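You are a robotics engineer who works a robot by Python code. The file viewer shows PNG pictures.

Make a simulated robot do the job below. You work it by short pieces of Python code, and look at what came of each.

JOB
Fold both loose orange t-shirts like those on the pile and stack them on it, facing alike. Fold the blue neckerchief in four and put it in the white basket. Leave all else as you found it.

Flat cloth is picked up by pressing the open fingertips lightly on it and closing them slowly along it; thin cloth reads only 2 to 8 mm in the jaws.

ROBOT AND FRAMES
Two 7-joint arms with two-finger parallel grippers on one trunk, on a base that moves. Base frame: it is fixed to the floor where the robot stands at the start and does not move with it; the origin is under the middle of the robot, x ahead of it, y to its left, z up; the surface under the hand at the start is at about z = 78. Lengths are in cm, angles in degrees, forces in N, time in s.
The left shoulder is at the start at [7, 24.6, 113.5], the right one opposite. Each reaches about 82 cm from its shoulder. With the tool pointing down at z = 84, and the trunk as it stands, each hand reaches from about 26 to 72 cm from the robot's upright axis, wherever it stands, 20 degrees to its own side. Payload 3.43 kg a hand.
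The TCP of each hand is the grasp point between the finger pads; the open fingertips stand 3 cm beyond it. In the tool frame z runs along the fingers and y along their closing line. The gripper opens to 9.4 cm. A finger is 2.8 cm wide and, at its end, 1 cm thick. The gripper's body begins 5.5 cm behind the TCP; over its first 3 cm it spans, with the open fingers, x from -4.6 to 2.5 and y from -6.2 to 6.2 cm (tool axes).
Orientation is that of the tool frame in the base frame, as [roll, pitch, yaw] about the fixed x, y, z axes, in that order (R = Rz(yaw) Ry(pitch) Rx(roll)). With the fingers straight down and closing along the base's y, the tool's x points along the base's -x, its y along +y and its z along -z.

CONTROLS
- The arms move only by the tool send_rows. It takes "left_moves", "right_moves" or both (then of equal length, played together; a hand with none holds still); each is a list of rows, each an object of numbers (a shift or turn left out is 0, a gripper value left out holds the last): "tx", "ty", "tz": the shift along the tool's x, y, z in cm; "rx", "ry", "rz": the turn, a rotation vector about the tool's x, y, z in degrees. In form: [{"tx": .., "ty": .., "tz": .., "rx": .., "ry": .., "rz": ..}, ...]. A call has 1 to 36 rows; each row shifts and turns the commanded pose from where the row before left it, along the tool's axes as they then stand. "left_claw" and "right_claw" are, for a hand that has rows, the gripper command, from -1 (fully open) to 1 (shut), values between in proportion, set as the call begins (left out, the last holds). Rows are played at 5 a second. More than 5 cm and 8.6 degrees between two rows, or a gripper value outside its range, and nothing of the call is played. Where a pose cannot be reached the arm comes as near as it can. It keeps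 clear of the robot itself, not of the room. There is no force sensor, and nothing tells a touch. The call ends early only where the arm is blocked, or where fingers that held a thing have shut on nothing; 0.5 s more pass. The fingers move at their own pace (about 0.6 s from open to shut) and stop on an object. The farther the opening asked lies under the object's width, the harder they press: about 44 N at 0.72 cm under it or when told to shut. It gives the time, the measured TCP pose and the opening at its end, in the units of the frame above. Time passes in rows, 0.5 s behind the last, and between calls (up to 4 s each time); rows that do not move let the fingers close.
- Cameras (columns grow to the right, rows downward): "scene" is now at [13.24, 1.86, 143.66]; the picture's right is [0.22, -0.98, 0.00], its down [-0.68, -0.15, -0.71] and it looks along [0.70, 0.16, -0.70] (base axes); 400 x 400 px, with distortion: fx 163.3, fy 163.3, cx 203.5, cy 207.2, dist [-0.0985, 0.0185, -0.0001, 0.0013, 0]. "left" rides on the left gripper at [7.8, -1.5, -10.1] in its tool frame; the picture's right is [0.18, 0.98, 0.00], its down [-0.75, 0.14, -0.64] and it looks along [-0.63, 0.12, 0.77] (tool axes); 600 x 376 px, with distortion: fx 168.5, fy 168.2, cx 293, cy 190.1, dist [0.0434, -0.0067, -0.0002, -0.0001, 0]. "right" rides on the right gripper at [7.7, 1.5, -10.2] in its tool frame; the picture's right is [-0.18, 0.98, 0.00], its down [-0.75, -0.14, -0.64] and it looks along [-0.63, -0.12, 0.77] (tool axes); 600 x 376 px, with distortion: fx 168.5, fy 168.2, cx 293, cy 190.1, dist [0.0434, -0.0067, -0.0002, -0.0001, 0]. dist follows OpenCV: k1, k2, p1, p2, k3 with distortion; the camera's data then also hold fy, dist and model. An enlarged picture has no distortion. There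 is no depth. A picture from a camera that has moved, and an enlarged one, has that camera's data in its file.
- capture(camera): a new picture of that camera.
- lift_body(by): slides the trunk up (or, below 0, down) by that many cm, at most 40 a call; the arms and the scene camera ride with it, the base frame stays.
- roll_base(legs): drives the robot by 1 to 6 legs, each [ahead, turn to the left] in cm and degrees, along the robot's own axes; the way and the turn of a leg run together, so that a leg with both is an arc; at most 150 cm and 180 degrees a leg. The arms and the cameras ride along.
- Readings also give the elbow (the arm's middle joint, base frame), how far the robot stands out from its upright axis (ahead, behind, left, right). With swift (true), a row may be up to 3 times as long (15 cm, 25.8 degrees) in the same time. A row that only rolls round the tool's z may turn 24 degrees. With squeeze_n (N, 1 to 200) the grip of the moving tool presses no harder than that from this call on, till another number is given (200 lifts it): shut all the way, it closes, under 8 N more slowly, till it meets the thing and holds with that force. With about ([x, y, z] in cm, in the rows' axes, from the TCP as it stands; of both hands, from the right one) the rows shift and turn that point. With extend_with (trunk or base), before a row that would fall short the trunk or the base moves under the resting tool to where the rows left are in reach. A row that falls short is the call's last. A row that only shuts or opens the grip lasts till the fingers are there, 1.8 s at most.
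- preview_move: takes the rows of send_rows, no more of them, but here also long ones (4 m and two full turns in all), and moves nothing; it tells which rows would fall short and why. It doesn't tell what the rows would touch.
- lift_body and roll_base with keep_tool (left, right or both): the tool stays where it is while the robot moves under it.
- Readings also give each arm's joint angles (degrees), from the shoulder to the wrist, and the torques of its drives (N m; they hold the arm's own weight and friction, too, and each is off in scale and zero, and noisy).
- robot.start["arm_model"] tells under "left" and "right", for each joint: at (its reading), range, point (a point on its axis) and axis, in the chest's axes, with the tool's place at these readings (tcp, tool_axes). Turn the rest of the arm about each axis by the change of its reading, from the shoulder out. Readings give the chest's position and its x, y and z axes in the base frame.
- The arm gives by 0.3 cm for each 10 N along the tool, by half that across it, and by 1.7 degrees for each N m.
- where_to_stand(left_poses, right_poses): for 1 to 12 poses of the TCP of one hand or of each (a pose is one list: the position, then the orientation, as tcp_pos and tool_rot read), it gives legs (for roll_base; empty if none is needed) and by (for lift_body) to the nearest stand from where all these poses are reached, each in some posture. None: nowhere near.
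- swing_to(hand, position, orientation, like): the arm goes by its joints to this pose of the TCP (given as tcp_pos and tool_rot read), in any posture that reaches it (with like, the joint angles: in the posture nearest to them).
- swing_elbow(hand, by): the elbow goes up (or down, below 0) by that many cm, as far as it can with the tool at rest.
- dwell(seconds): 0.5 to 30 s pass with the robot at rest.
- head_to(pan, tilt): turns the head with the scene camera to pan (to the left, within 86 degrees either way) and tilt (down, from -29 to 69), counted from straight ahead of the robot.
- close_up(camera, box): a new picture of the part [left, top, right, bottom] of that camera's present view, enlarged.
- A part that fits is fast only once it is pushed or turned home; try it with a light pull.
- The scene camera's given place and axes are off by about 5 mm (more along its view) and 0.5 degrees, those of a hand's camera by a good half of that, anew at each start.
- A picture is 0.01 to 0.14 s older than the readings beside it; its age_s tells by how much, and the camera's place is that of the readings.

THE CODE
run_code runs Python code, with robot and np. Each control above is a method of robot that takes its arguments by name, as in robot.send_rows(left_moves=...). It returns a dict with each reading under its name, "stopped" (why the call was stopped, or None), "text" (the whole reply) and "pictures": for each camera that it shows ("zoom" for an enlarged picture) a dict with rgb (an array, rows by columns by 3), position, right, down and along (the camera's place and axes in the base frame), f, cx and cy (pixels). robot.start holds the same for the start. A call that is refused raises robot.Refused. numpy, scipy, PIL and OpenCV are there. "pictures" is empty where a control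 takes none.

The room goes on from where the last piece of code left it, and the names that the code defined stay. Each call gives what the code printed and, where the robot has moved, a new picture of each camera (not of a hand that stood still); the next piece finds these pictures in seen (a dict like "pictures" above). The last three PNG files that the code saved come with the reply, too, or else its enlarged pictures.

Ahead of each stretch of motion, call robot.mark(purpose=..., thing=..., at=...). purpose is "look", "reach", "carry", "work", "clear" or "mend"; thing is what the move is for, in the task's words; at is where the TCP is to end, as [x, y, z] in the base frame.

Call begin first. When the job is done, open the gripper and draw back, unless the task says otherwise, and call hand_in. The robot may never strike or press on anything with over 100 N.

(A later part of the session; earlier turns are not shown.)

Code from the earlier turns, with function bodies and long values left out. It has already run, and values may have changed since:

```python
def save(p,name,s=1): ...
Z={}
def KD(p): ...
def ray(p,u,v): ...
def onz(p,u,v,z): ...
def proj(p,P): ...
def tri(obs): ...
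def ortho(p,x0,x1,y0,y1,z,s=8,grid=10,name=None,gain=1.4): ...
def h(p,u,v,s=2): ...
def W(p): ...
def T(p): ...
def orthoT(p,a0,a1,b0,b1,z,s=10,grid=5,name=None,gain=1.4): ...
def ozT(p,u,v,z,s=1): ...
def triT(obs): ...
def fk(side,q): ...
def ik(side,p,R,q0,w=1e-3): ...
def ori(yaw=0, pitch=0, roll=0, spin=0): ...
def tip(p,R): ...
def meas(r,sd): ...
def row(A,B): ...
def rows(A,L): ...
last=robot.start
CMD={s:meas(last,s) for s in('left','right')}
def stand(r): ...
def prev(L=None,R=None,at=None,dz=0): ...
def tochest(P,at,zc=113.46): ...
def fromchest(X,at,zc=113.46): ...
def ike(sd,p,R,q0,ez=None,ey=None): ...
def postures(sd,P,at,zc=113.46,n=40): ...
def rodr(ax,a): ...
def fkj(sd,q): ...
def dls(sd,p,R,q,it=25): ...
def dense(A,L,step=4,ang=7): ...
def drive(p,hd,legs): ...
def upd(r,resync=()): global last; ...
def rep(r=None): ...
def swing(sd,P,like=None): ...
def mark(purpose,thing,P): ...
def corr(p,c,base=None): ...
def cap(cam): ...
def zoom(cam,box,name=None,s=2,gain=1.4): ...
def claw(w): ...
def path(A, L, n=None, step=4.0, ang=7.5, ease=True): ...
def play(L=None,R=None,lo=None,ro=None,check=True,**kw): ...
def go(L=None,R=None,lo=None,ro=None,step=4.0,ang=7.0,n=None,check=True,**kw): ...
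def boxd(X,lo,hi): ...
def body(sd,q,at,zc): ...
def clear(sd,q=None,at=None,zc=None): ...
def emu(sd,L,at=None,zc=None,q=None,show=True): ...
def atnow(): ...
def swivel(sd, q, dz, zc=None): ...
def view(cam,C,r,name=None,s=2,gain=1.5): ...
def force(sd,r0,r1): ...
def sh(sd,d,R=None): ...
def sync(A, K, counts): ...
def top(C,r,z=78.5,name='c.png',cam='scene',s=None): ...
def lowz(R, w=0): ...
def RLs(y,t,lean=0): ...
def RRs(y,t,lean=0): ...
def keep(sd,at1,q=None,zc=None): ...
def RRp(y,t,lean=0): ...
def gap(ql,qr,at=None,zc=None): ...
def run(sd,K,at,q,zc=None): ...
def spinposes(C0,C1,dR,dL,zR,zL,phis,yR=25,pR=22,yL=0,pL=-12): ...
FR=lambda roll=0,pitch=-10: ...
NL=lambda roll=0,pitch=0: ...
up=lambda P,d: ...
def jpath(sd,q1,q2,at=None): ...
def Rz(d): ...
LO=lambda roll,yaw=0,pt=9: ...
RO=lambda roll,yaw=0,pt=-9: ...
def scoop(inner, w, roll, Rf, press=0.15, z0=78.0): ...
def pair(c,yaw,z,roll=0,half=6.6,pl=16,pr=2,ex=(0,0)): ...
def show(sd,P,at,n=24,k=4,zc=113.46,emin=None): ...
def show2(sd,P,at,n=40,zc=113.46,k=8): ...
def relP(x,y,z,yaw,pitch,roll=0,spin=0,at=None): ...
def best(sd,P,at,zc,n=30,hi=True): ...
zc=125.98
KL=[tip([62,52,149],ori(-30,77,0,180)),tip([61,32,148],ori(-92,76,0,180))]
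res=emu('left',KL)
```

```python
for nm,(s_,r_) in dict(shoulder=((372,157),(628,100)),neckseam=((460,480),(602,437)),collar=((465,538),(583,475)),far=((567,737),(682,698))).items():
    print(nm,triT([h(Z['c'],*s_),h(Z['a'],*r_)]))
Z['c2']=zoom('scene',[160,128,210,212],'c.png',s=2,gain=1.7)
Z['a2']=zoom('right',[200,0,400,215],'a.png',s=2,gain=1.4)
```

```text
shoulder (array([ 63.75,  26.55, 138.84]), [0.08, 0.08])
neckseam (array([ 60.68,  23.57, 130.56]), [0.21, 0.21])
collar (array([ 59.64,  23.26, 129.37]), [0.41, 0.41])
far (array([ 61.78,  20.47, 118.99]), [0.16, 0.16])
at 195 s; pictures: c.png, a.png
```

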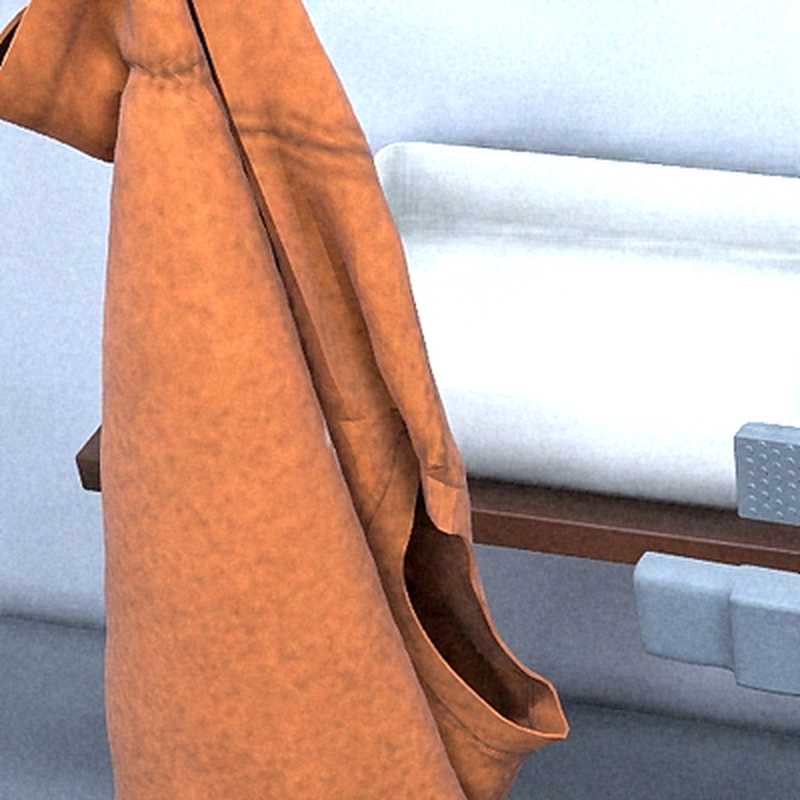

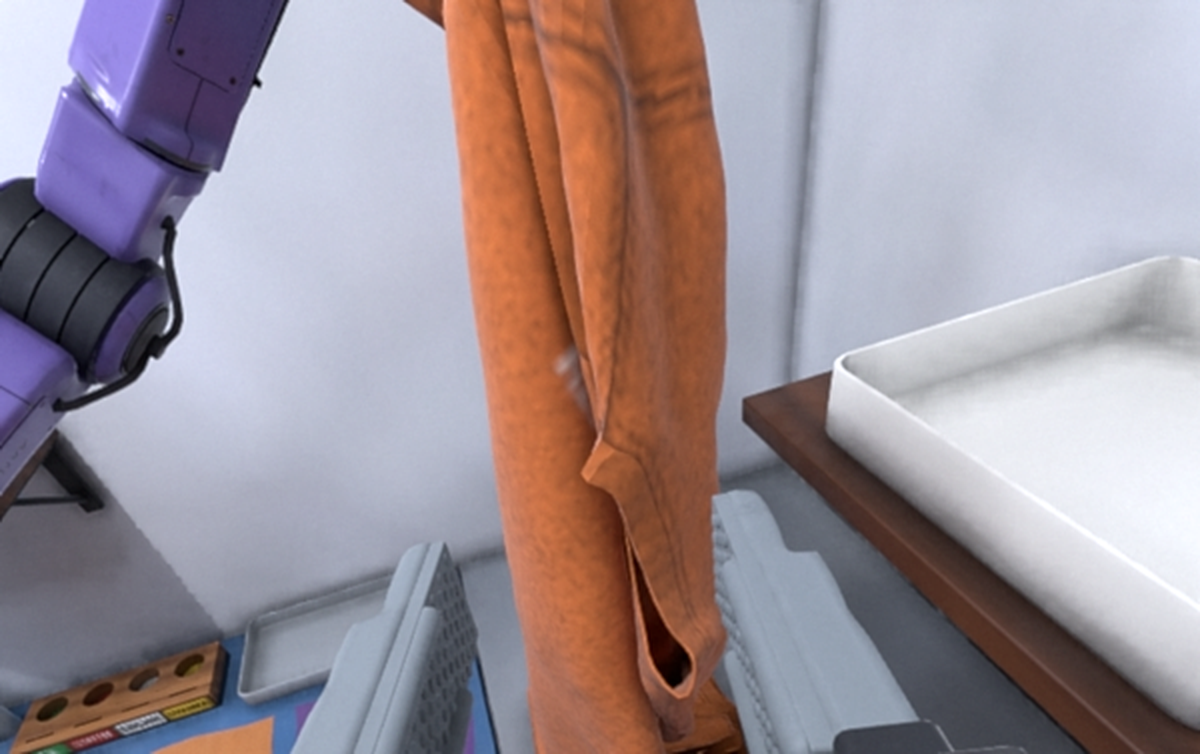

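```python
def curve_tri(pa,pts_a,pb,curve_b,sa=2,sb=2):
    cb=np.array(curve_b,float); dense=np.concatenate([np.linspace(cb[i],cb[i+1],25) for i in range(len(cb)-1)])
    out=[]
    for u,v in pts_a:
        bestr=None
        for ub,vb in dense:
            X,e=triT([h(pa,u,v,sa),h(pb,ub,vb,sb)])
            if bestr is None or e[0]<bestr[1]: bestr=(X,e[0],(round(ub),round(vb)))
        out.append(bestr); print((u,v),np.round(bestr[0],2),bestr[1],bestr[2])
    return out
print('seam'); curve_tri(Z['a2'],[(628,100),(626,180),(620,260),(612,350),(602,437)],Z['c2'],[(340,80),(372,157),(400,235),(420,330),(440,400),(460,470),(468,520)])
print('front bulge edge'); curve_tri(Z['a2'],[(560,150),(577,250),(590,350)],Z['c2'],[(290,150),(340,240),(372,340),(395,410),(420,470)])
print('roll'); curve_tri(Z['a2'],[(522,100),(548,230),(575,340)],Z['c2'],[(200,40),(235,130),(280,270),(325,430),(380,580)]);
```

```text
seam
(628, 100) [ 63.68  26.46 138.78] 0.0 (374, 164)
(626, 180) [ 63.17  25.74 137.13] 0.01 (398, 228)
(620, 260) [ 62.6   25.25 135.35] 0.03 (412, 294)
(612, 350) [ 61.76  24.49 133.1 ] 0.0 (434, 380)
(602, 437) [ 60.75  23.56 130.76] 0.02 (459, 467)
front bulge edge
(560, 150) [ 61.7   27.3  137.99] 0.02 (328, 218)
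(577, 250) [ 61.6   26.58 135.59] 0.02 (359, 298)
(590, 350) [ 61.34  25.84 132.79] 0.02 (388, 390)
roll
(522, 100) [ 61.23  29.26 139.15] 0.01 (250, 177)
(548, 230) [ 61.18  28.66 135.85] 0.0 (286, 290)
(575, 340) [ 61.35  28.25 132.3 ] 0.04 (316, 397)
at 195 s; pictures: none, as the robot has not moved
```

```python
Rg=ori(66,74,0,180); S=np.array([62.65,25.3,135.5])
KR=[tip(S-2.0*Rg[:,2],Rg),tip(S+2.1*Rg[:,2],Rg)]
q=emu('right',KR); print(gap(np.array(last['left_joint angles']),q))
```

```text
r [ 62.  24. 136.] [167.  -2.  29. 103. 103. -39.  79.] elb [ 26. -12. 154.] err 0.0 {'shelf': 21.2, 'wall': 12.2, 'table': 42.0}
   r [ 63.  27. 135.] [162.  -7.  31.  96. 105. -37.  78.] elb [ 28.  -9. 152.] err 0.0 {'shelf': 21.7, 'wall': 15.8, 'table': 42.0}
20.0
at 195 s; pictures: none, as the robot has not moved
```

```python
mark('reach','second orange t-shirt (right shoulder)',KR[-1])
go(None,KR,ro=4.6,step=2.2); rep()
Z['c']=view('scene',[62,27,135],9,'c.png',s=2,gain=1.7)
Z['a']=zoom('right',[200,60,400,260],'a.png',s=2,gain=1.4)
```

```text
l tip [ 61.12  31.98 148.03] d [ 0.12 -0.02  0.01] ang 0.4 op 0.27 q [110.  54. 108.  66. 125. 109. -88.] elb [ 35.  56. 134.] tq [17.13, -2.13, 6.51, 1.4]
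r tip [ 63.52  27.18 134.94] d [0.06 0.03 0.02] ang 0.3 op 4.54 q [155.   2.  40.  95.  91. -25.  76.] elb [ 31. -14. 151.] tq [12.32, 5.85, 2.53, -8.23]
t 196.9 stand (array([10.11, 10.4 ]), np.float64(-0.09999999999999964)) zc 126.02 out [57.0, 27.0, 53.0, 31.0] stopped None
at 198 s; pictures: scene, right, c.png, a.png
```

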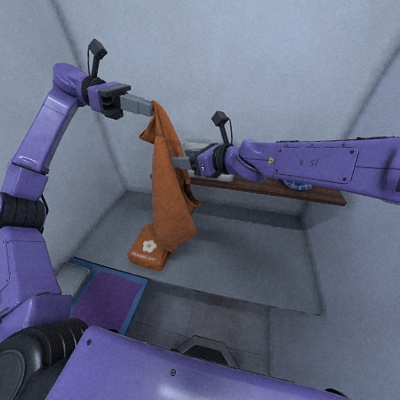

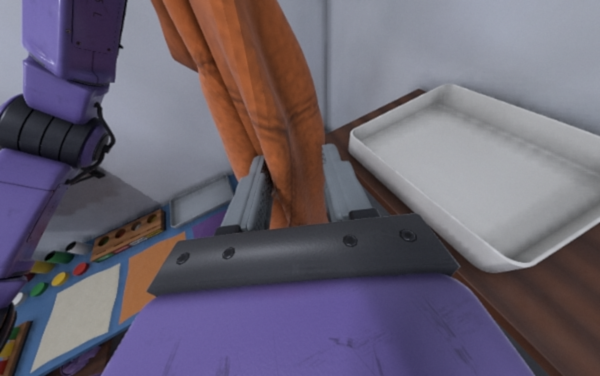

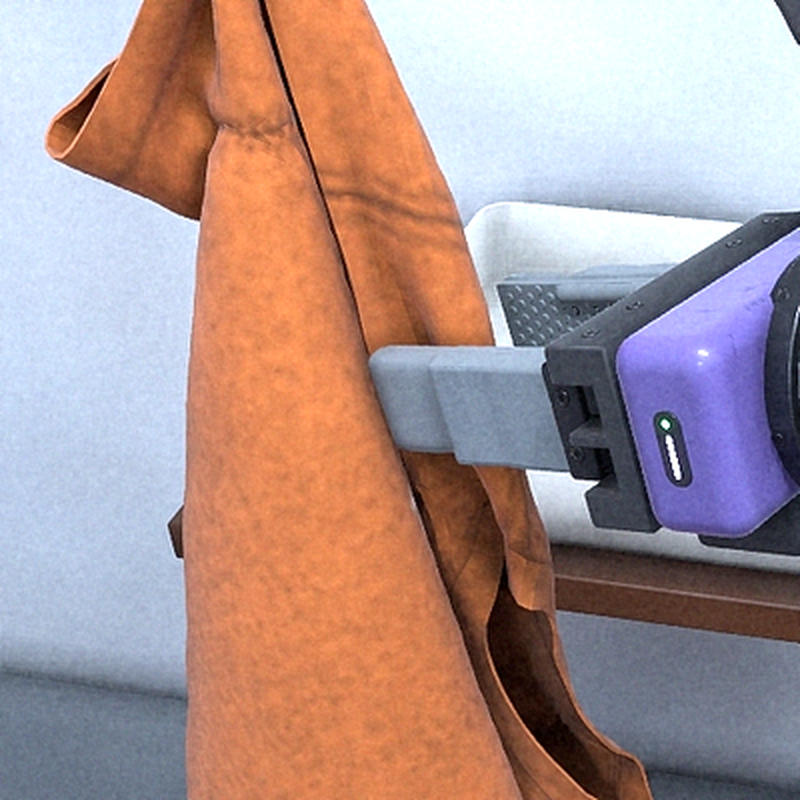

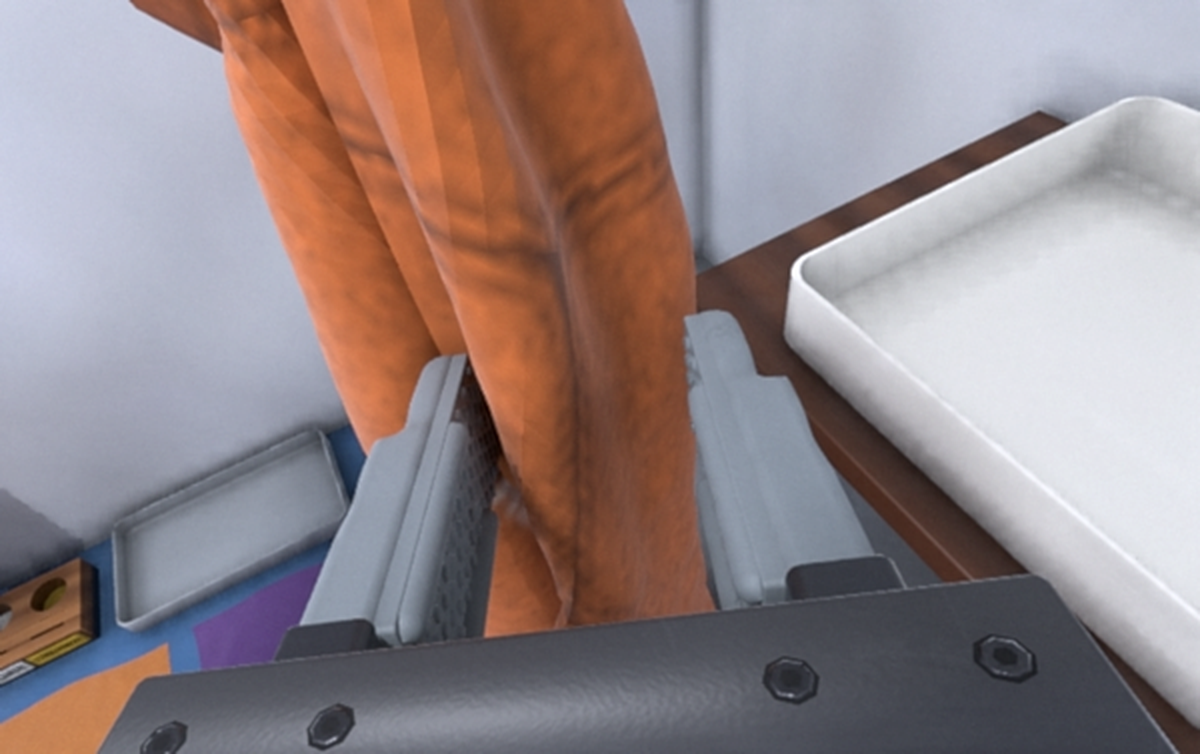

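```python
mark('reach','second orange t-shirt (right shoulder)',KR[-1])
go(None,[KR[-1]],ro=0,n=2,squeeze_n=30); rep()
Z['c']=view('scene',[62,27,135],9,'c.png',s=2,gain=1.7)
Z['a']=zoom('right',[200,60,400,260],'a.png',s=2,gain=1.4)
```

```text
l tip [ 61.12  31.98 148.03] d [ 0.12 -0.02  0.01] ang 0.4 op 0.27 q [110.  54. 108.  66. 125. 109. -88.] elb [ 35.  56. 134.] tq [17.24, -1.94, 5.97, 1.53]
r tip [ 63.5   27.18 134.99] d [0.04 0.03 0.07] ang 0.4 op 0.27 q [155.   2.  40.  95.  91. -26.  76.] elb [ 31. -14. 151.] tq [12.64, 5.44, 2.18, -8.67]
t 201.5 stand (array([10.11, 10.4 ]), np.float64(-0.09999999999999964)) zc 126.02 out [57.0, 27.0, 53.0, 31.0] stopped None
at 202 s; pictures: scene, right, c.png, a.png
```

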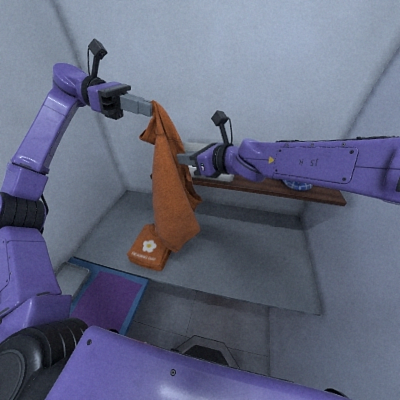

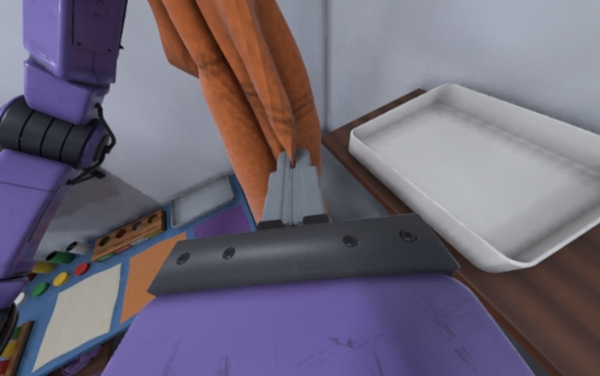

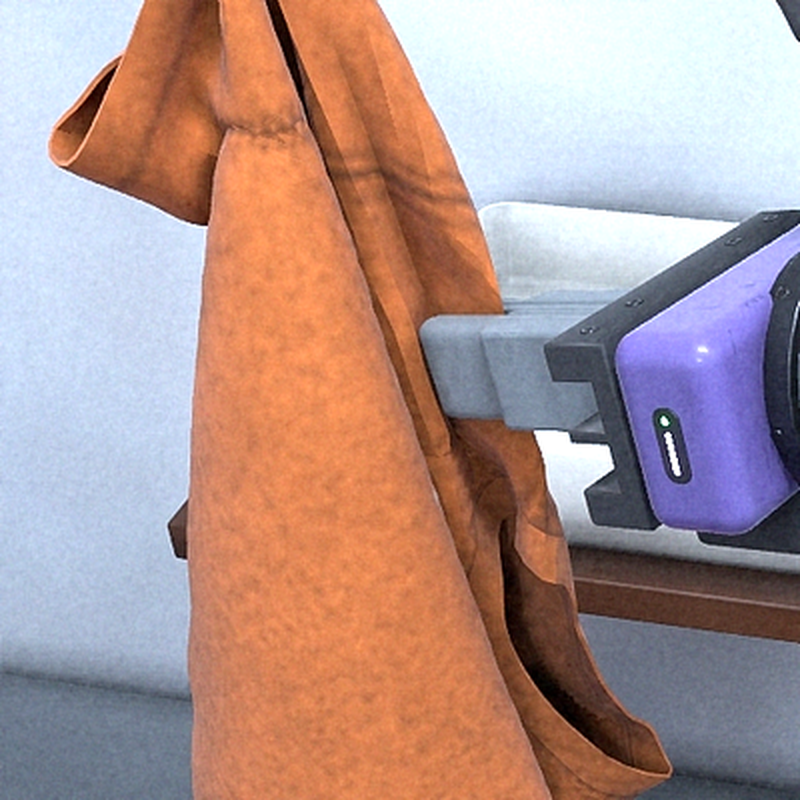

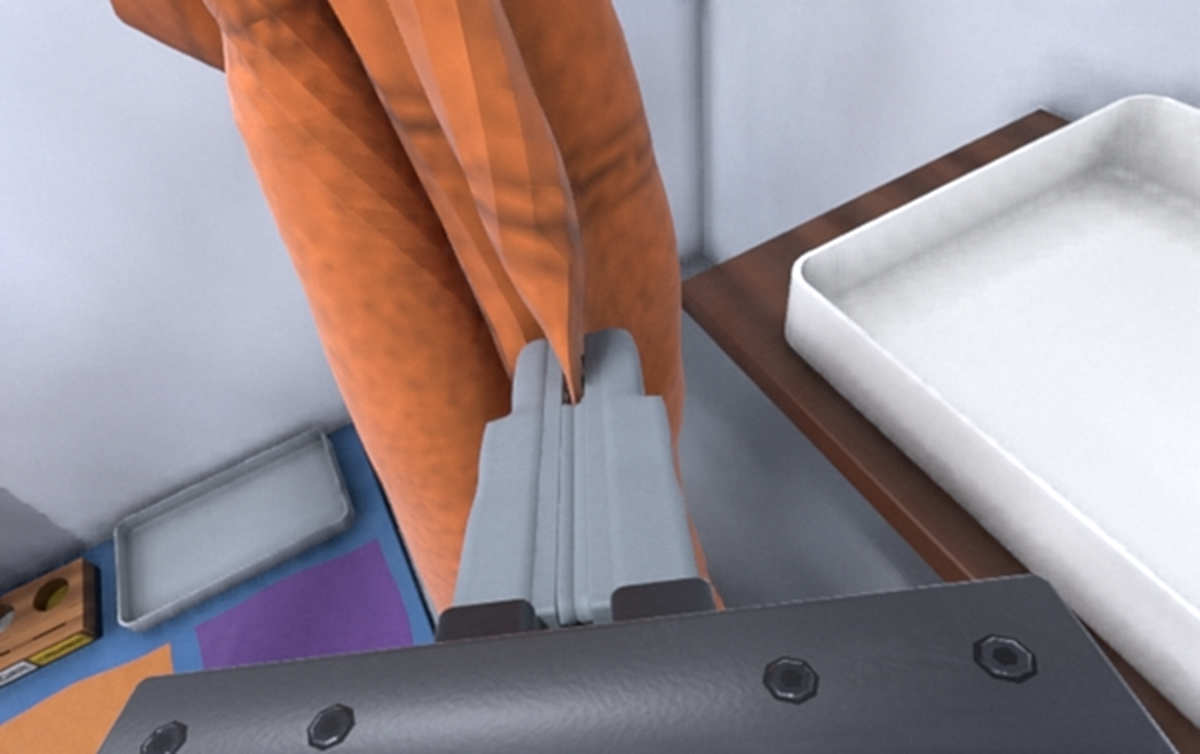

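```python
def ln(yl,pt,cb): return ori(yl,pt,0,yl+180-cb)
KR=[tip([63.3,27,138.5],ori(62,66,0,180)),tip([61,19,140],ln(30,42,-5)),tip([59,10,139.5],ln(10,32,-75))]
KL=[tip([61,33,147],ori(-92,76,0,180)),tip([59,39,134],ori(-88,80,0,180)),tip([56,32,116],ori(-80,82,0,180))]
qr=emu('right',KR); ql=emu('left',KL); print(gap(ql,qr))
```

```text
r [ 63.  27. 138.] [165.  -6.  34.  89.  69. -31. 113.] elb [ 27. -10. 153.] err 0.0 {'shelf': 24.0, 'wall': 15.8, 'table': 42.0}
   r [ 61.  19. 140.] [167.   2.  34.  97.  47. -21. 171.] elb [ 26. -13. 154.] err 11.2 {'shelf': 25.1, 'wall': 15.8, 'table': 42.0}
   r [ 59.  10. 140.] [163.  12.  57.  87. 112.  84. 107.] elb [ 27. -18. 153.] err 13.9 {'shelf': 23.9, 'wall': 12.0, 'table': 42.0}
   l [ 61.  33. 147.] [110.  56. 108.  67. 125. 109. -88.] elb [ 34.  57. 133.] err 0.0 {'shelf': 30.6, 'wall': 65.0, 'table': 42.0}
   l [ 59.  39. 134.] [  93.   77.  106.   86.  135.  100. -101.] elb [ 26.  63. 127.] err 0.0 {'shelf': 20.1, 'wall': 65.0, 'table': 42.0}
   l [ 56.  32. 116.] [  75.   88.   94.  111.  155.   65. -115.] elb [ 21.  64. 125.] err 0.0 {'shelf': 15.6, 'wall': 65.0, 'table': 34.8}
34.6
at 202 s; pictures: none, as the robot has not moved
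```

```python
qr0=np.array(last['right_joint angles']); ql0=np.array(last['left_joint angles'])
for P,nm in [(tip([59,10,139.5],ln(10,32,-75)),'a'),(tip([59,10,139.5],ln(20,35,-55)),'b')]:
    print(nm); ps=[p for p in postures('right',P,atnow(),zc=zc,n=80) if p[2]>5 and p[0][0]>0]
    ps.sort(key=lambda p:(p[0][5]>0,p[0][0]))
    for q,e,m in ps[::max(1,len(ps)//8)]: print('   ',np.round(q),np.round(e),round(m))
print('later holds, right (camera outward) / left (camera inward)')
for nm,sd,P,at_,z_ in [('start','right',tip([46,-4,118],ori(0,5,15,-90)),atnow(),zc),('low','right',tip([55,-4,90],ori(0,5,15,-90)),atnow(),113.5),('end','right',tip([95,-4,80],ori(0,15,15,-90)),[26,10.4,0],113.5),
                  ('start','left',tip([46,24,118],ori(0,5,-15,-90)),atnow(),zc),('low','left',tip([55,24,90],ori(0,5,-15,-90)),atnow(),113.5),('end','left',tip([95,24,80],ori(0,15,-15,-90)),[26,10.4,0],113.5)]:
    print(nm,sd,np.round(P[1][:,0],1)); ps=[p for p in postures(sd,P,at_,zc=z_,n=40) if p[2]>8 and p[0][0]>0]
    ps.sort(key=lambda p:(p[0][5]>0,p[0][0]))
    for q,e,m in ps[::max(1,len(ps)//5)]: print('   ',np.round(q),np.round(e),round(m))
```

```text
a
    [ 111.   13.  122.   87.  -40. -149.   26.] [ 43. -18. 138.] 15
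    [ 122.   18.  108.   87.  -42. -129.   12.] [ 41. -21. 142.] 35
    [ 132.   20.   95.   87.  -40. -116.    3.] [ 38. -21. 145.] 38
    [ 138.   20.   88.   87.  -37. -109.   -2.] [ 36. -21. 147.] 32
    [156.  16.  66.  87. -26. -91. -17.] [ 30. -20. 152.] 14
    [160.  14.  61.  87. -22. -87. -21.] [ 28. -19. 153.] 10
    [114.  15. 118.  87.  25. 144.  88.] [ 43. -19. 139.] 20
    [122.  18. 108.  87.  45. 129.  99.] [ 41. -21. 142.] 35
    [124.  19. 105.  87.  49. 126. 101.] [ 40. -21. 143.] 38
    [131.  20.  97.  87.  60. 118. 105.] [ 38. -21. 145.] 39
    [142.  20.  83.  87.  78. 105. 109.] [ 35. -21. 148.] 28
    [161.  14.  60.  87. 108.  87. 108.] [ 28. -19. 153.] 9
b
    [ 102.   12.  133.   91.  -43. -156.   11.] [ 45. -18. 134.] 8
    [ 130.   25.   98.   91.  -44. -109.  -18.] [ 38. -24. 144.] 40
    [144.  24.  80.  91. -38. -94. -29.] [ 34. -24. 148.] 26
    [117.  21. 113.  91.  45. 125.  84.] [ 41. -22. 140.] 34
    [130.  25.  98.  91.  65. 109.  91.] [ 38. -24. 144.] 40
    [141.  25.  85.  91.  80.  98.  94.] [ 35. -24. 147.] 29
    [145.  24.  80.  91.  86.  94.  95.] [ 33. -24. 148.] 25
    [154.  22.  68.  91. 100.  85.  94.] [ 30. -22. 151.] 16
    [162.  18.  59.  91. 111.  78.  92.] [ 27. -21. 152.] 8
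later holds, right (camera outward) / left (camera inward)
start right [ 0.  -1.  -0.3]
    [151.  60.  54. 133. -30. -84.  -4.] [ 26. -38. 139.] 11
    [ 92.  63. 115. 133.  72. 113. 125.] [ 32. -39. 128.] 11
    [103.  65. 104. 133.  78. 107. 127.] [ 31. -39. 130.] 11
    [113.  66.  93. 133.  82. 102. 127.] [ 30. -39. 132.] 11
    [137.  64.  69. 133.  93.  92. 128.] [ 28. -39. 136.] 11
    [138.  64.  68. 133.  94.  91. 128.] [ 28. -39. 136.] 11
    [150.  61.  55. 133. 100.  85. 127.] [ 27. -38. 139.] 11
    [153.  60.  52. 133. 102.  83. 127.] [ 26. -38. 140.] 11
low right [ 0.  -1.  -0.3]
    [  47.   50.  133.  120.  -67. -115.    5.] [ 33. -35. 101.] 14
    [  63.   56.  115.  120.  -67. -101.    0.] [ 34. -37. 106.] 24
    [ 86.  59.  90. 120. -65. -86.  -5.] [ 34. -38. 112.] 24
    [119.  53.  54. 120. -59. -66. -14.] [ 35. -36. 121.] 24
    [147.  22.  19. 120. -20. -33. -53.] [ 34. -24. 135.] 23
    [152.   4.  10. 120.  21. -31. -88.] [ 33. -16. 138.] 18
    [134.  43.  37. 120. 102.  52. 129.] [ 35. -33. 127.] 24
end right [ 0.1 -1.  -0.2]
    [ 67.  23. 110.  55. -84. -78. -43.] [ 59. -23. 104.] 37
    [ 92.  21.  59.  55. -47. -54. -53.] [ 61. -22. 113.] 44
    [ 106.  -13.  -14.   55.   59.  -49. -101.] [ 61.  -9. 118.] 10
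    [ 60.  19. 128.  55.  34.  87.  87.] [ 58. -22. 101.] 19
    [82. 25. 81. 55. 80. 64. 98.] [ 60. -24. 109.] 48
    [103.   9.  27.  55. 150.  44.  85.] [ 62. -18. 118.] 14
start left [-0.  -1.   0.3]
    [  77.   57.  130.  133.  -32. -124. -151.] [ 35.  58. 124.] 11
    [ 80.  58. 127. 133.  63. 122. -56.] [ 34.  58. 125.] 11
    [ 86.  61. 120. 133.  68. 117. -54.] [ 34.  59. 126.] 11
    [ 95.  63. 112. 133.  73. 111. -53.] [ 33.  59. 128.] 11
    [105.  64. 102. 133.  78. 106. -52.] [ 32.  60. 130.] 11
    [110.  64.  96. 133.  81. 103. -51.] [ 31.  60. 132.] 11
    [124.  64.  82. 133.  88.  97. -50.] [ 30.  60. 134.] 11
    [127.  64.  78. 133.  89.  95. -50.] [ 30.  60. 135.] 11
low left [-0.  -1.   0.3]
    [140.  34.  29. 120. -42. -42. 148.] [ 35.  50. 131.] 24
    [151.   8.  13. 120.  12. -30. 100.] [ 34.  38. 137.] 19
    [ 74.  57. 103. 120.  57.  94. -57.] [ 35.  58. 109.] 24
    [ 86.  58.  90. 120.  64.  87. -54.] [ 35.  58. 112.] 24
    [112.  54.  62. 120.  80.  70. -49.] [ 35.  57. 119.] 24
    [125.  48.  47. 120.  91.  60. -48.] [ 35.  55. 124.] 24
    [ 154.  -15.    3.  120. -141.   41. -133.] [ 32.  27. 137.] 8
end left [-0.1 -1.   0.2]
    [ 78.  24.  88.  55. -70. -68. 136.] [ 60.  44. 108.] 36
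    [ 93.  19.  55.  55. -44. -53. 126.] [ 61.  42. 113.] 42
    [102.  10.  29.  55. -12. -44. 111.] [ 62.  38. 117.] 33
    [105. -15. -16.  55.  61. -50.  80.] [ 61.  28. 118.] 8
    [ 71.  23. 102.  55.  59.  75. -85.] [ 59.  44. 105.] 45
    [ 106.  -14.  -14.   54. -147.   49. -125.] [ 61.  29. 118.] 9
at 202 s; pictures: none, as the robot has not moved
```

```python
def bestb(sd,P,at,zc,n=40,sgn=1):
    ps=[p for p in postures(sd,P,at,zc=zc,n=n) if p[2]>6 and p[0][0]>0 and p[0][5]*sgn>0]
    if not ps: return None
    ps.sort(key=lambda p:p[1][1]); 
    return [(np.round(p[0]),np.round(p[1])) for p in (ps[0],ps[-1])]
for a0 in [10.1,3]:
  for b in [0,6]:
    for z in [126,110,96]:
        print(a0,b,z,bestb('right',tip([43.5,b,z],ori(0,0,5,-90)),[a0,10.4,0],zc))
```

```text
10.1 0 126 [(array([130.,  46.,  90., 120.,  90., 118., 128.]), array([ 34., -33., 140.])), (array([163.,  39.,  56., 120., 118.,  96., 121.]), array([ 26., -30., 149.]))]
10.1 0 110 [(array([ 65.,  42., 125., 135.,  33., 143., 121.]), array([ 39., -32., 118.])), (array([160.,  27.,  38., 135., 124.,  57., 135.]), array([ 29., -26., 150.]))]
10.1 0 96 [(array([ 74.,  51.,  89., 134.,  44.,  99., 143.]), array([ 37., -35., 120.])), (array([147.,  -2.,  24., 134., 147.,  17., 135.]), array([ 35., -12., 149.]))]
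10.1 6 126 [(array([134.,  35.,  85., 115.,  98., 108., 135.]), array([ 35., -28., 144.])), (array([160.,  27.,  60., 115., 124.,  91., 127.]), array([ 28., -25., 151.]))]
10.1 6 110 [(array([ 87.,  36., 104., 129.,  55., 118., 143.]), array([ 42., -29., 125.])), (array([161.,  11.,  42., 129., 141.,  51., 133.]), array([ 29., -18., 152.]))]
10.1 6 96 [(array([ 70.,  37.,  92., 128.,  39., 105., 147.]), array([ 41., -29., 118.])), (array([ 29.,  24., 128., 128., -20., 155.,  96.]), array([ 32., -24., 103.]))]
3 0 126 [(array([125.,  42.,  88., 107.,  83., 120., 118.]), array([ 29., -31., 140.])), (array([156.,  33.,  53., 107., 115.,  97., 114.]), array([ 22., -28., 149.]))]
3 0 110 [(array([ 98.,  47.,  92., 121.,  65., 108., 130.]), array([ 32., -33., 129.])), (array([160.,  12.,  28., 121., 145.,  53., 114.]), array([ 22., -19., 152.]))]
3 0 96 [(array([ 93.,  45.,  73., 120.,  61.,  85., 141.]), array([ 33., -33., 126.])), (array([135.,  12.,  28., 120., 122.,  35., 139.]), array([ 32., -19., 145.]))]
3 6 126 [(array([140.,  29.,  72., 102., 103., 103., 124.]), array([ 28., -26., 146.])), (array([157.,  20.,  52., 102., 125.,  91., 116.]), array([ 23., -22., 151.]))]
3 6 110 [(array([ 81.,  32., 108., 115.,  46., 125., 128.]), array([ 36., -27., 123.])), (array([158.,   2.,  33., 115., 154.,  53., 115.]), array([ 23., -14., 152.]))]
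3 6 96 [(array([ 76.,  35.,  90., 114.,  47.,  99., 139.]), array([ 35., -28., 120.])), (array([126.,  13.,  41., 114., 106.,  46., 151.]), array([ 35., -19., 141.]))]
at 202 s; pictures: none, as the robot has not moved
```

```python
KL=[tip([61,34,147.5],ori(-92,76,0,180)),tip([59,41,134],ori(-84,76,0,180)),tip([55,34,118],ori(-68,74,0,180))]
KR1=[tip([63.5,26.5,137],ori(64,72,0,180)),tip([63,23,138.5],ori(58,70,0,180)),tip([62.5,19,139],ori(54,68,0,180))]
ql=emu('left',KL); qr=emu('right',KR1); print(gap(ql,qr))
HR=tip([59,9,139.5],ln(10,32,-80))
qH,e=ike('right',*tochest(HR,atnow(),zc),np.array([148,20,76,87,88,100,112.])); print(np.round(qH),e)
jpath('right',qr,qH)
```

```text
l [ 61.  34. 148.] [111.  56. 107.  65. 124. 112. -90.] elb [ 34.  57. 133.] err 0.0 {'shelf': 31.1, 'wall': 65.0, 'table': 42.0}
   l [ 59.  41. 134.] [ 96.  79. 105.  86. 131. 100. -98.] elb [ 25.  63. 128.] err 0.0 {'shelf': 21.5, 'wall': 65.0, 'table': 42.0}
   l [ 55.  34. 118.] [ 83. 100.  93. 123. 146.  53. -94.] elb [ 15.  64. 126.] err 0.0 {'shelf': 18.9, 'wall': 65.0, 'table': 38.4}
   r [ 64.  26. 137.] [160.   0.  37.  95.  85. -27.  88.] elb [ 29. -13. 153.] err 0.0 {'shelf': 22.8, 'wall': 15.8, 'table': 42.0}
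   r [ 63.  23. 138.] [166.   4.  37. 100.  73. -21.  98.] elb [ 26. -15. 154.] err 0.0 {'shelf': 25.2, 'wall': 15.3, 'table': 42.0}
   r [ 62.  19. 139.] [167.  14.  40. 105.  38. -14. 126.] elb [ 26. -19. 153.] err 0.0 {'shelf': 27.1, 'wall': 10.5, 'table': 42.0}
27.8
[148.  21.  76.  88.  87.  99. 114.] 1.885859279459288e-07
    [ 62.5  19.  139. ] [ 0.54  0.75 -0.37] {'shelf': 27.9, 'wall': 10.5, 'table': 42.0}
    [ 65.5  19.5 144.7] [ 0.7   0.69 -0.18] {'shelf': 29.6, 'wall': 10.2, 'table': 42.0}
    [ 68.   17.5 147.9] [ 0.84  0.53 -0.1 ] {'shelf': 30.9, 'wall': 9.9, 'table': 42.0}
    [ 69.2  14.4 148.2] [ 0.92  0.35 -0.17] {'shelf': 31.8, 'wall': 9.5, 'table': 42.0}
    [ 68.4  11.5 146. ] [ 0.91  0.19 -0.36] {'shelf': 32.7, 'wall': 9.1, 'table': 42.0}
    [ 65.    9.7 142.5] [ 0.78  0.1  -0.62] {'shelf': 34.3, 'wall': 8.7, 'table': 42.0}
    [ 59.    9.  139.5] [ 0.52  0.09 -0.85] {'shelf': 36.9, 'wall': 8.2, 'table': 42.0}
at 202 s; pictures: none, as the robot has not moved
```

```python
KL=[tip([61,34,147.5],ori(-92,76,0,180)),tip([59,41,134],ori(-84,76,0,180)),tip([57,36,119],ori(-74,74,0,180))]
KR1=[tip([63.3,26.8,136.5],ori(65,73,0,180)),tip([62,24,137.5],ori(62,70,0,180)),tip([60.5,21,138],ori(60,68,0,180))]
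mark('clear','second orange t-shirt (sleeve)',KL[-1])
Lr=sync(CMD['left'],KL,[3,4,4]); Rr=sync(CMD['right'],KR1,[3,4,4])
play(Lr,Rr,lo=5); rep()
HR=tip([57,9,139.5],ln(10,30,-80))
qH,e=ike('right',*tochest(HR,atnow(),zc),np.array([150,20,74,90,90,99,114.])); print(np.round(qH),e)
jpath('right',np.array(last['right_joint angles']),qH)
```

```text
l tip [ 57.09  35.99 118.99] d [ 0.1  -0.01 -0.01] ang 0.3 op 5.04 q [  84.   93.   94.  111.  143.   67. -100.] elb [ 19.  64. 126.] tq [10.26, 1.75, 7.92, 0.37]
r tip [ 60.56  20.94 138.02] d [ 0.05 -0.06  0.03] ang 0.2 op 0.27 q [170.   8.  36. 105.  68. -23. 103.] elb [ 25. -17. 154.] tq [10.9, 3.77, 1.1, -9.45]
t 204.4 stand (array([10.11, 10.4 ]), np.float64(-0.09999999999999964)) zc 125.98 out [52.0, 27.0, 60.0, 33.0] stopped None
[151.  21.  75.  89.  91. 100. 114.] 3.227824560467436e-08
    [ 60.7  21.3 138. ] [ 0.46  0.8  -0.38] {'shelf': 27.5, 'wall': 13.6, 'table': 42.0}
    [ 64.1  21.3 141.9] [ 0.65  0.71 -0.26] {'shelf': 28.6, 'wall': 12.7, 'table': 42.0}
    [ 66.5  19.4 144.1] [ 0.79  0.56 -0.23] {'shelf': 29.7, 'wall': 11.9, 'table': 42.0}
    [ 67.3  16.5 144.4] [ 0.87  0.39 -0.31] {'shelf': 31.0, 'wall': 11.0, 'table': 42.0}
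    [ 66.1  13.4 143.1] [ 0.85  0.23 -0.47] {'shelf': 32.7, 'wall': 10.1, 'table': 42.0}
    [ 62.7  10.8 141.1] [ 0.72  0.13 -0.68] {'shelf': 35.2, 'wall': 9.1, 'table': 42.0}
    [ 57.    9.  139.5] [ 0.49  0.09 -0.87] {'shelf': 37.8, 'wall': 8.1, 'table': 42.0}
at 205 s; pictures: scene, right, left
```

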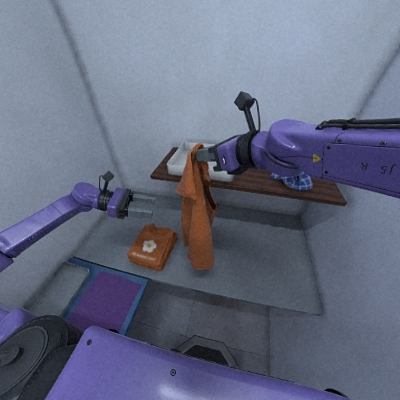

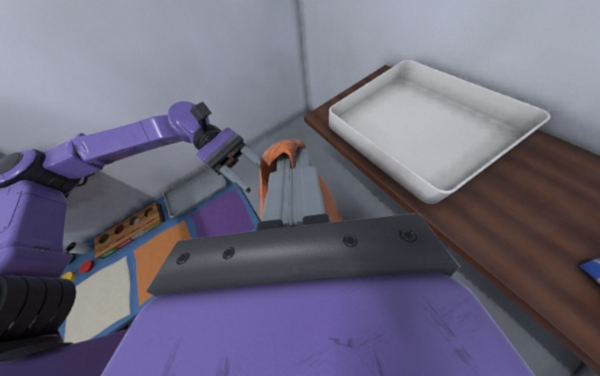

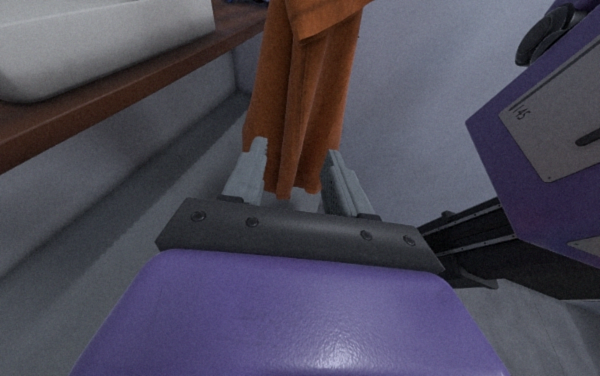

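```python
mark('carry','second orange t-shirt',HR)
swing('right',HR,like=list(map(float,qH))); rep()
Z['c']=zoom('scene',[160,120,290,290],'c.png',s=2,gain=1.7)
Z['a']=zoom('left',[150,0,450,190],'a.png',s=2,gain=1.6)
```

```text
Traceback (most recent call last):
  File "code109", line 2, in <module>
    swing('right',HR,like=list(map(float,qH))); rep()
    ~~~~~^^^^^^^^^^^^^^^^^^^^^^^^^^^^^^^^^^^^^
  File "code14", line 18, in swing
    r=robot.swing_to(**kw); upd(r,[sd]); return r
Refused: it found no way there; nothing moved
at 205 s; pictures: scene
```

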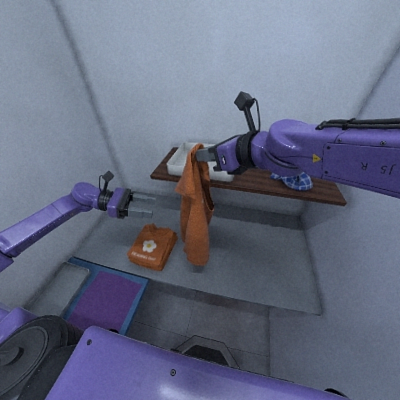

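```python
print(last['right_joint angles'])
import dis
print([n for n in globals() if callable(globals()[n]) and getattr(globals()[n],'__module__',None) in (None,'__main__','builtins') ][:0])
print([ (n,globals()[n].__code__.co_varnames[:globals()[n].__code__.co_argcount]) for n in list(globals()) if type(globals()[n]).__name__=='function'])
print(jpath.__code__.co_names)
```

```text
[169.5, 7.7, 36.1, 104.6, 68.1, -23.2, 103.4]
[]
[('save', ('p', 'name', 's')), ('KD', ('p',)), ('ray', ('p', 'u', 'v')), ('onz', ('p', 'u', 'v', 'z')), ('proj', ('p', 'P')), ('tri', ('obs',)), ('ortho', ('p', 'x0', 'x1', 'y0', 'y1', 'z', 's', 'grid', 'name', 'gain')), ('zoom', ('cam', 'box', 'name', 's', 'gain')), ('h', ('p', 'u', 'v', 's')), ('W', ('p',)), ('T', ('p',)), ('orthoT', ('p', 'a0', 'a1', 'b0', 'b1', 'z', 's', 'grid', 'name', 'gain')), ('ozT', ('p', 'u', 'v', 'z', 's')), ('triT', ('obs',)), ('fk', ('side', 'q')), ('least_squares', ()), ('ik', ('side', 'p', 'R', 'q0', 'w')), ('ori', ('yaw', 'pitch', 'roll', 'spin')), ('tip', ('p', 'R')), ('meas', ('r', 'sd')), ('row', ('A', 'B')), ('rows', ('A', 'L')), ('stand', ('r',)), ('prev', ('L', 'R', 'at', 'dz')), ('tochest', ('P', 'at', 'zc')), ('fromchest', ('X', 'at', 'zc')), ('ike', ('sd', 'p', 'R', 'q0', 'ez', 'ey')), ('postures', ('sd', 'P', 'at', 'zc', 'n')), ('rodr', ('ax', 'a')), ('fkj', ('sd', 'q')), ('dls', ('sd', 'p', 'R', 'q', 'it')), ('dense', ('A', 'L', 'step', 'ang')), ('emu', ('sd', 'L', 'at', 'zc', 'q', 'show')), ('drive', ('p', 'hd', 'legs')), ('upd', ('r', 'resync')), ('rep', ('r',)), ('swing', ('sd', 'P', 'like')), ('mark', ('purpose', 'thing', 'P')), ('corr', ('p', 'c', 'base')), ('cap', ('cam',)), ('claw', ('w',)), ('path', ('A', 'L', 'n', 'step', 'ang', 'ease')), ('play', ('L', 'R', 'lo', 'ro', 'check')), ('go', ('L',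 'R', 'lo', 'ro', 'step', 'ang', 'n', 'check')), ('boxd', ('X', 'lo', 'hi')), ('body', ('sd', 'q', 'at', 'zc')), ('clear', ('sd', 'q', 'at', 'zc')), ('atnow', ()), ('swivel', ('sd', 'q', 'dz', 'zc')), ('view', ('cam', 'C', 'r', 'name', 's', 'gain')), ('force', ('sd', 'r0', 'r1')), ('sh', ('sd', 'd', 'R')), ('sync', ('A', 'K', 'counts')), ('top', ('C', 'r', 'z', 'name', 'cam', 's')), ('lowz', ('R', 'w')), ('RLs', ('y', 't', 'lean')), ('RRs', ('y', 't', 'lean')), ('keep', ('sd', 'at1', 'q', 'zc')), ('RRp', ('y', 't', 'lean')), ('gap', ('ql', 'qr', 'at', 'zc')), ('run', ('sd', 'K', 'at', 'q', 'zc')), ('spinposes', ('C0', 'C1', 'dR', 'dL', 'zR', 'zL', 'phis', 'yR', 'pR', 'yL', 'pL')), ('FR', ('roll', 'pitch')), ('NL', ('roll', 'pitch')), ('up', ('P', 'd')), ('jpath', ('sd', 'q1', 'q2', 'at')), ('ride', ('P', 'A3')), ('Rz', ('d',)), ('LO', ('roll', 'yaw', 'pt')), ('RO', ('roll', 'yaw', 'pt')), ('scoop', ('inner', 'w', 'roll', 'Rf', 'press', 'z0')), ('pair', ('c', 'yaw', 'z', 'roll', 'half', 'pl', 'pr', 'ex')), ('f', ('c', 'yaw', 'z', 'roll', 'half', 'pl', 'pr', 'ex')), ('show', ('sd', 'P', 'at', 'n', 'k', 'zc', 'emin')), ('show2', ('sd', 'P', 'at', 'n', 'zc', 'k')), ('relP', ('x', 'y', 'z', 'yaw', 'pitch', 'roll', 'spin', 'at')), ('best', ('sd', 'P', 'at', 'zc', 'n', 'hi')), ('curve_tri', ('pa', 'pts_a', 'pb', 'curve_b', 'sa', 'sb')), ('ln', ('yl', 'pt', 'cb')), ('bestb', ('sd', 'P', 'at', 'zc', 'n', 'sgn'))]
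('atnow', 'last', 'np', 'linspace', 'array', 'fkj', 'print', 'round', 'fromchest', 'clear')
at 205 s; pictures: none, as the robot has not moved
```

```python
print(fkj('right',qH)); print(fk('right',qH)); print(tochest(HR,atnow(),zc))
def poseq(sd,q,at=None,zc_=None):
    at=atnow() if at is None else at; zc_=last['chest position'][2] if zc_ is None else zc_
    o=fk(sd,np.array(q,float)); p,R=o[0],o[1]
    Rb=Rz(at[2]); 
    return (fromchest(p,at,zc_),Rb@R)
print(poseq('right',qH)); print(HR)
```

```text
(array([45.42, -1.59, 16.12]), array([[ 0.18, -0.85,  0.49],
       [-0.98, -0.15,  0.09],
       [ 0.  , -0.5 , -0.87]]), array([[  6.98, -17.71,   0.01],
       [  6.98, -24.63,   0.01],
       [ 10.93, -27.71,   7.11],
       [ 21.31, -32.23,  24.18],
       [ 26.93, -23.68,  28.51],
       [ 36.06,  -3.26,  32.57],
       [ 38.77,  -2.78,  27.81]]), array([[-16.11,  11.19, -24.55, -18.85, -15.08, -11.59,   0.01],
       [  0.  , -32.74,  24.1 ,   6.83,   8.27,  -8.96,  -0.  ],
       [ 38.44,  20.15,  24.09, -30.4 ,  -7.74,  -7.5 ,   0.  ],
       [  0.  ,  17.49,   9.08, -15.96,   8.03,  -3.93,   9.85],
       [-20.  ,   0.  ,  -7.09,   4.94,  17.97,  15.32,   1.75],
       [  0.  ,  -9.71,  16.35,  11.  ,   3.57, -12.24, -17.32]]))
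(array([45.42, -1.59, 16.12]), array([[ 0.18, -0.85,  0.49],
       [-0.98, -0.15,  0.09],
       [-0.  , -0.5 , -0.87]]), array([[  6.98, -17.71,   0.01],
       [  6.98, -24.63,   0.01],
       [ 10.93, -27.71,   7.11],
       [ 21.31, -32.23,  24.18],
       [ 26.93, -23.68,  28.51],
       [ 36.06,  -3.26,  32.57],
       [ 38.77,  -2.78,  27.81]]))
(array([45.42, -1.59, 16.12]), array([[ 0.18, -0.85,  0.49],
       [-0.98, -0.15,  0.09],
       [ 0.  , -0.5 , -0.87]]))
(array([ 55.52,   8.74, 142.1 ]), array([[ 0.17, -0.85,  0.49],
       [-0.98, -0.15,  0.09],
       [-0.  , -0.5 , -0.87]]))
(array([ 55.52,   8.74, 142.1 ]), array([[ 0.17, -0.85,  0.49],
       [-0.98, -0.15,  0.09],
       [ 0.  , -0.5 , -0.87]]))
at 205 s; pictures: none, as the robot has not moved
```

```python
qr0=np.array(last['right_joint angles'])
ts=np.linspace(0,1,19)[1:]
A=CMD['right']; A0=poseq('right',qr0)
KR=[]
for t in ts:
    p,R=poseq('right',qr0+(qH-qr0)*t)
    p=p+(A[0]-A0[0])*(1-t)
    KR.append((p,R))
q=qr0.copy()
for k in range(2,18,3):
    q=emu('right',KR[k-2:k+1],q=q,show=False); print(np.round(q))
rr=rows(CMD['right'],KR); print(len(rr), max(np.linalg.norm([r_['rx'],r_['ry'],r_['rz']]) for r_ in rr))
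print(robot.preview_move(right_moves=rr)['text'])
```

```text
[167.  10.  42. 103.  75.  -3. 103.]
[165.  11.  47. 100.  76.  16. 109.]
[167.  10.  48.  97.  89.  30. 110.]
[167.  10.  50.  95. 100.  47. 110.]
[167.  12.  53.  92. 108.  66. 111.]
[167.  14.  55.  89. 116.  85. 110.]
18 7.641512443052798
every row is in reach
at 208 s; pictures: scene
```

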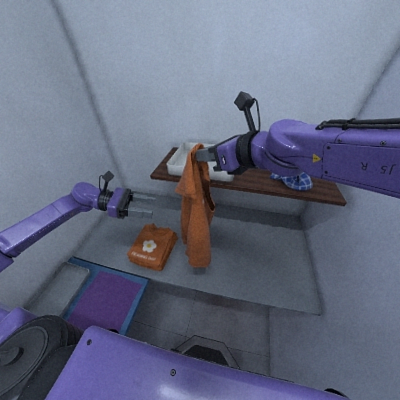

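```python
mark('carry','second orange t-shirt',HR)
play(None,KR); rep()
Z['c']=zoom('scene',[160,120,290,290],'c.png',s=2,gain=1.7)
Z['a']=zoom('left',[150,0,450,190],'a.png',s=2,gain=1.6)
```

```text
l tip [ 57.05  36.   119.05] d [ 0.06 -0.01  0.06] ang 0.3 op 5.04 q [  84.   93.   94.  111.  143.   67. -100.] elb [ 19.  64. 126.] tq [9.69, 1.64, 7.52, 1.18]
r tip [ 56.97   8.98 139.52] d [-0.03 -0.03  0.01] ang 0.3 op 0.27 q [156.  18.  68.  89.  99.  94. 114.] elb [ 29. -21. 152.] tq [10.82, 3.34, 3.62, -7.62]
t 212.5 stand (array([10.11, 10.4 ]), np.float64(-0.09999999999999964)) zc 126.01 out [51.0, 27.0, 60.0, 38.0] stopped None
at 214 s; pictures: scene, right, c.png, a.png
```

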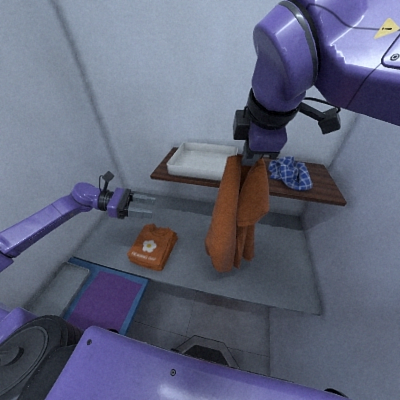

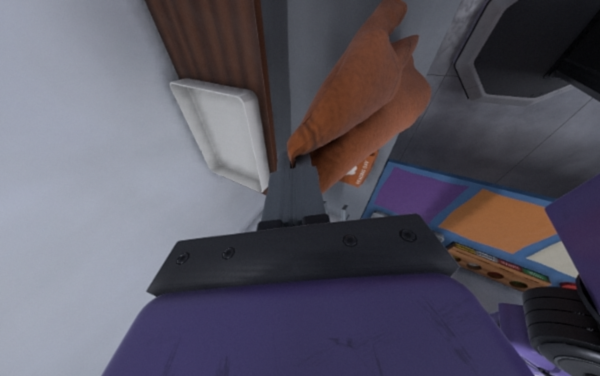

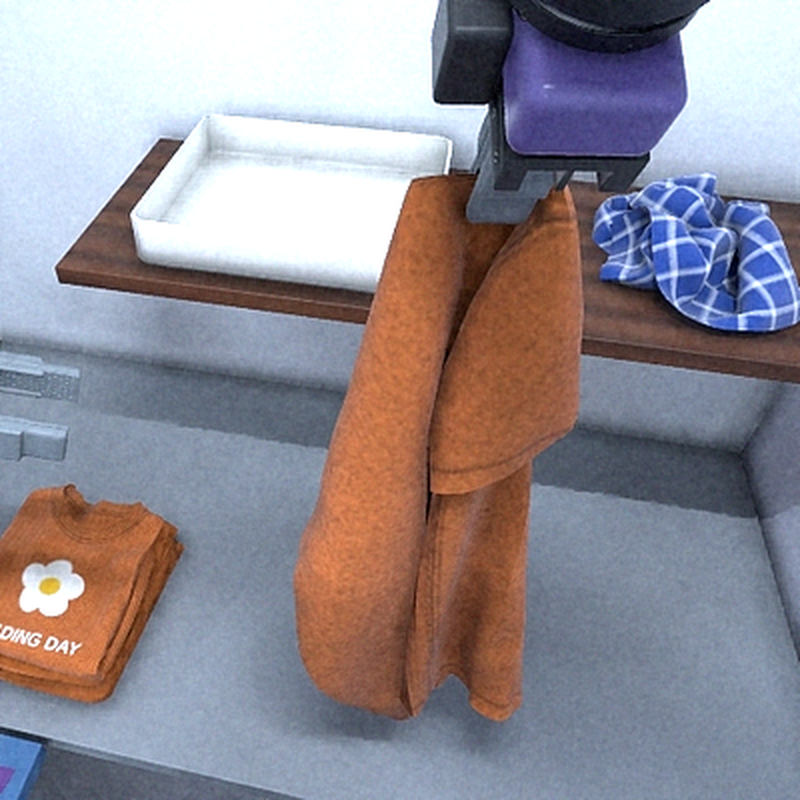

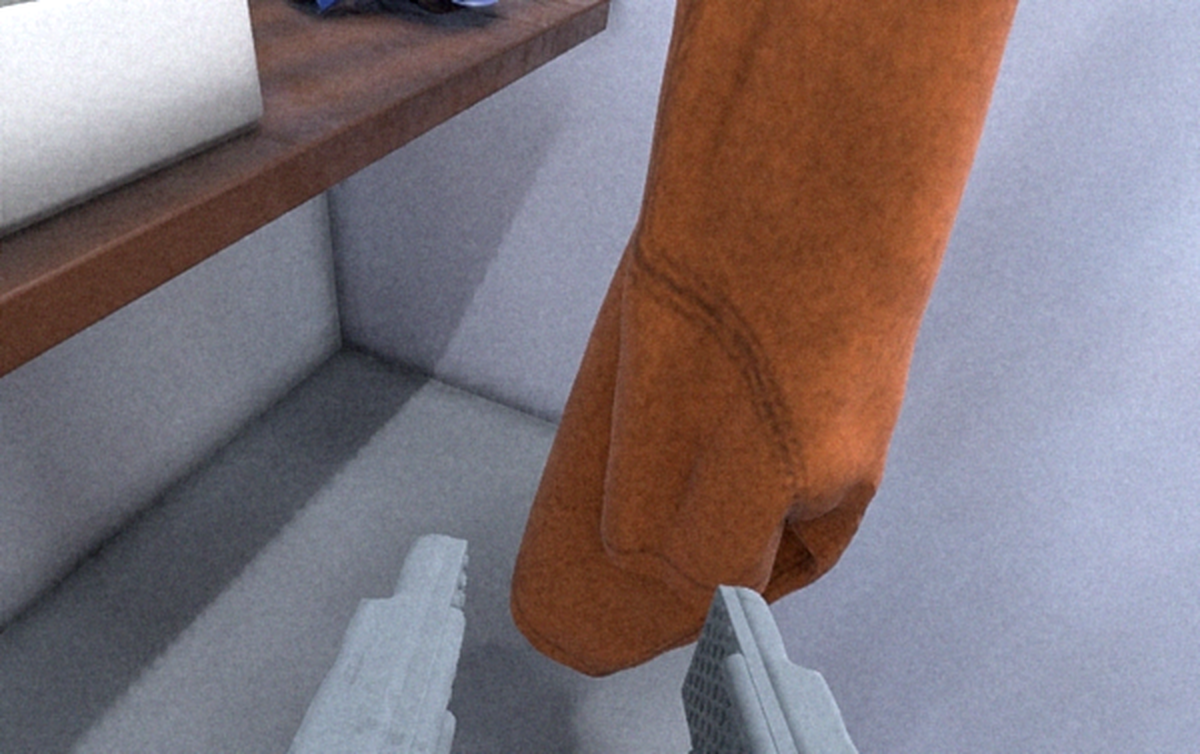

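```python
Z['a']=zoom('left',[150,0,450,190],'a.png',s=2,gain=1.6)
Z['r']=zoom('right',[230,0,450,200],'b.png',s=2,gain=2.2)
p=Z['a']
o=T(p['position']); 
for uv in [(637,250),(675,10),(800,490),(605,545)]:
    hh=h(p,*uv); d=ray(*hh) 
    d=d[1] if isinstance(d,tuple) else d
    dT=T(np.array(p['position'])+d)-o
    print(uv,[np.round(o+dT*(bb-o[1])/dT[1],1) for bb in (12,16)])
```

```text
(637, 250) [array([ 61.9,  12. , 117.2]), array([ 61.2,  16. , 118.6])]
(675, 10) [array([ 62.4,  12. , 124.5]), array([ 61.6,  16. , 125.1])]
(800, 490) [array([ 50.8,  12. , 109.4]), array([ 51.3,  16. , 111.7])]
(605, 545) [array([ 60. ,  12. , 101.7]), array([ 59.4,  16. , 104.9])]
at 219 s; pictures: a.png, b.png
```

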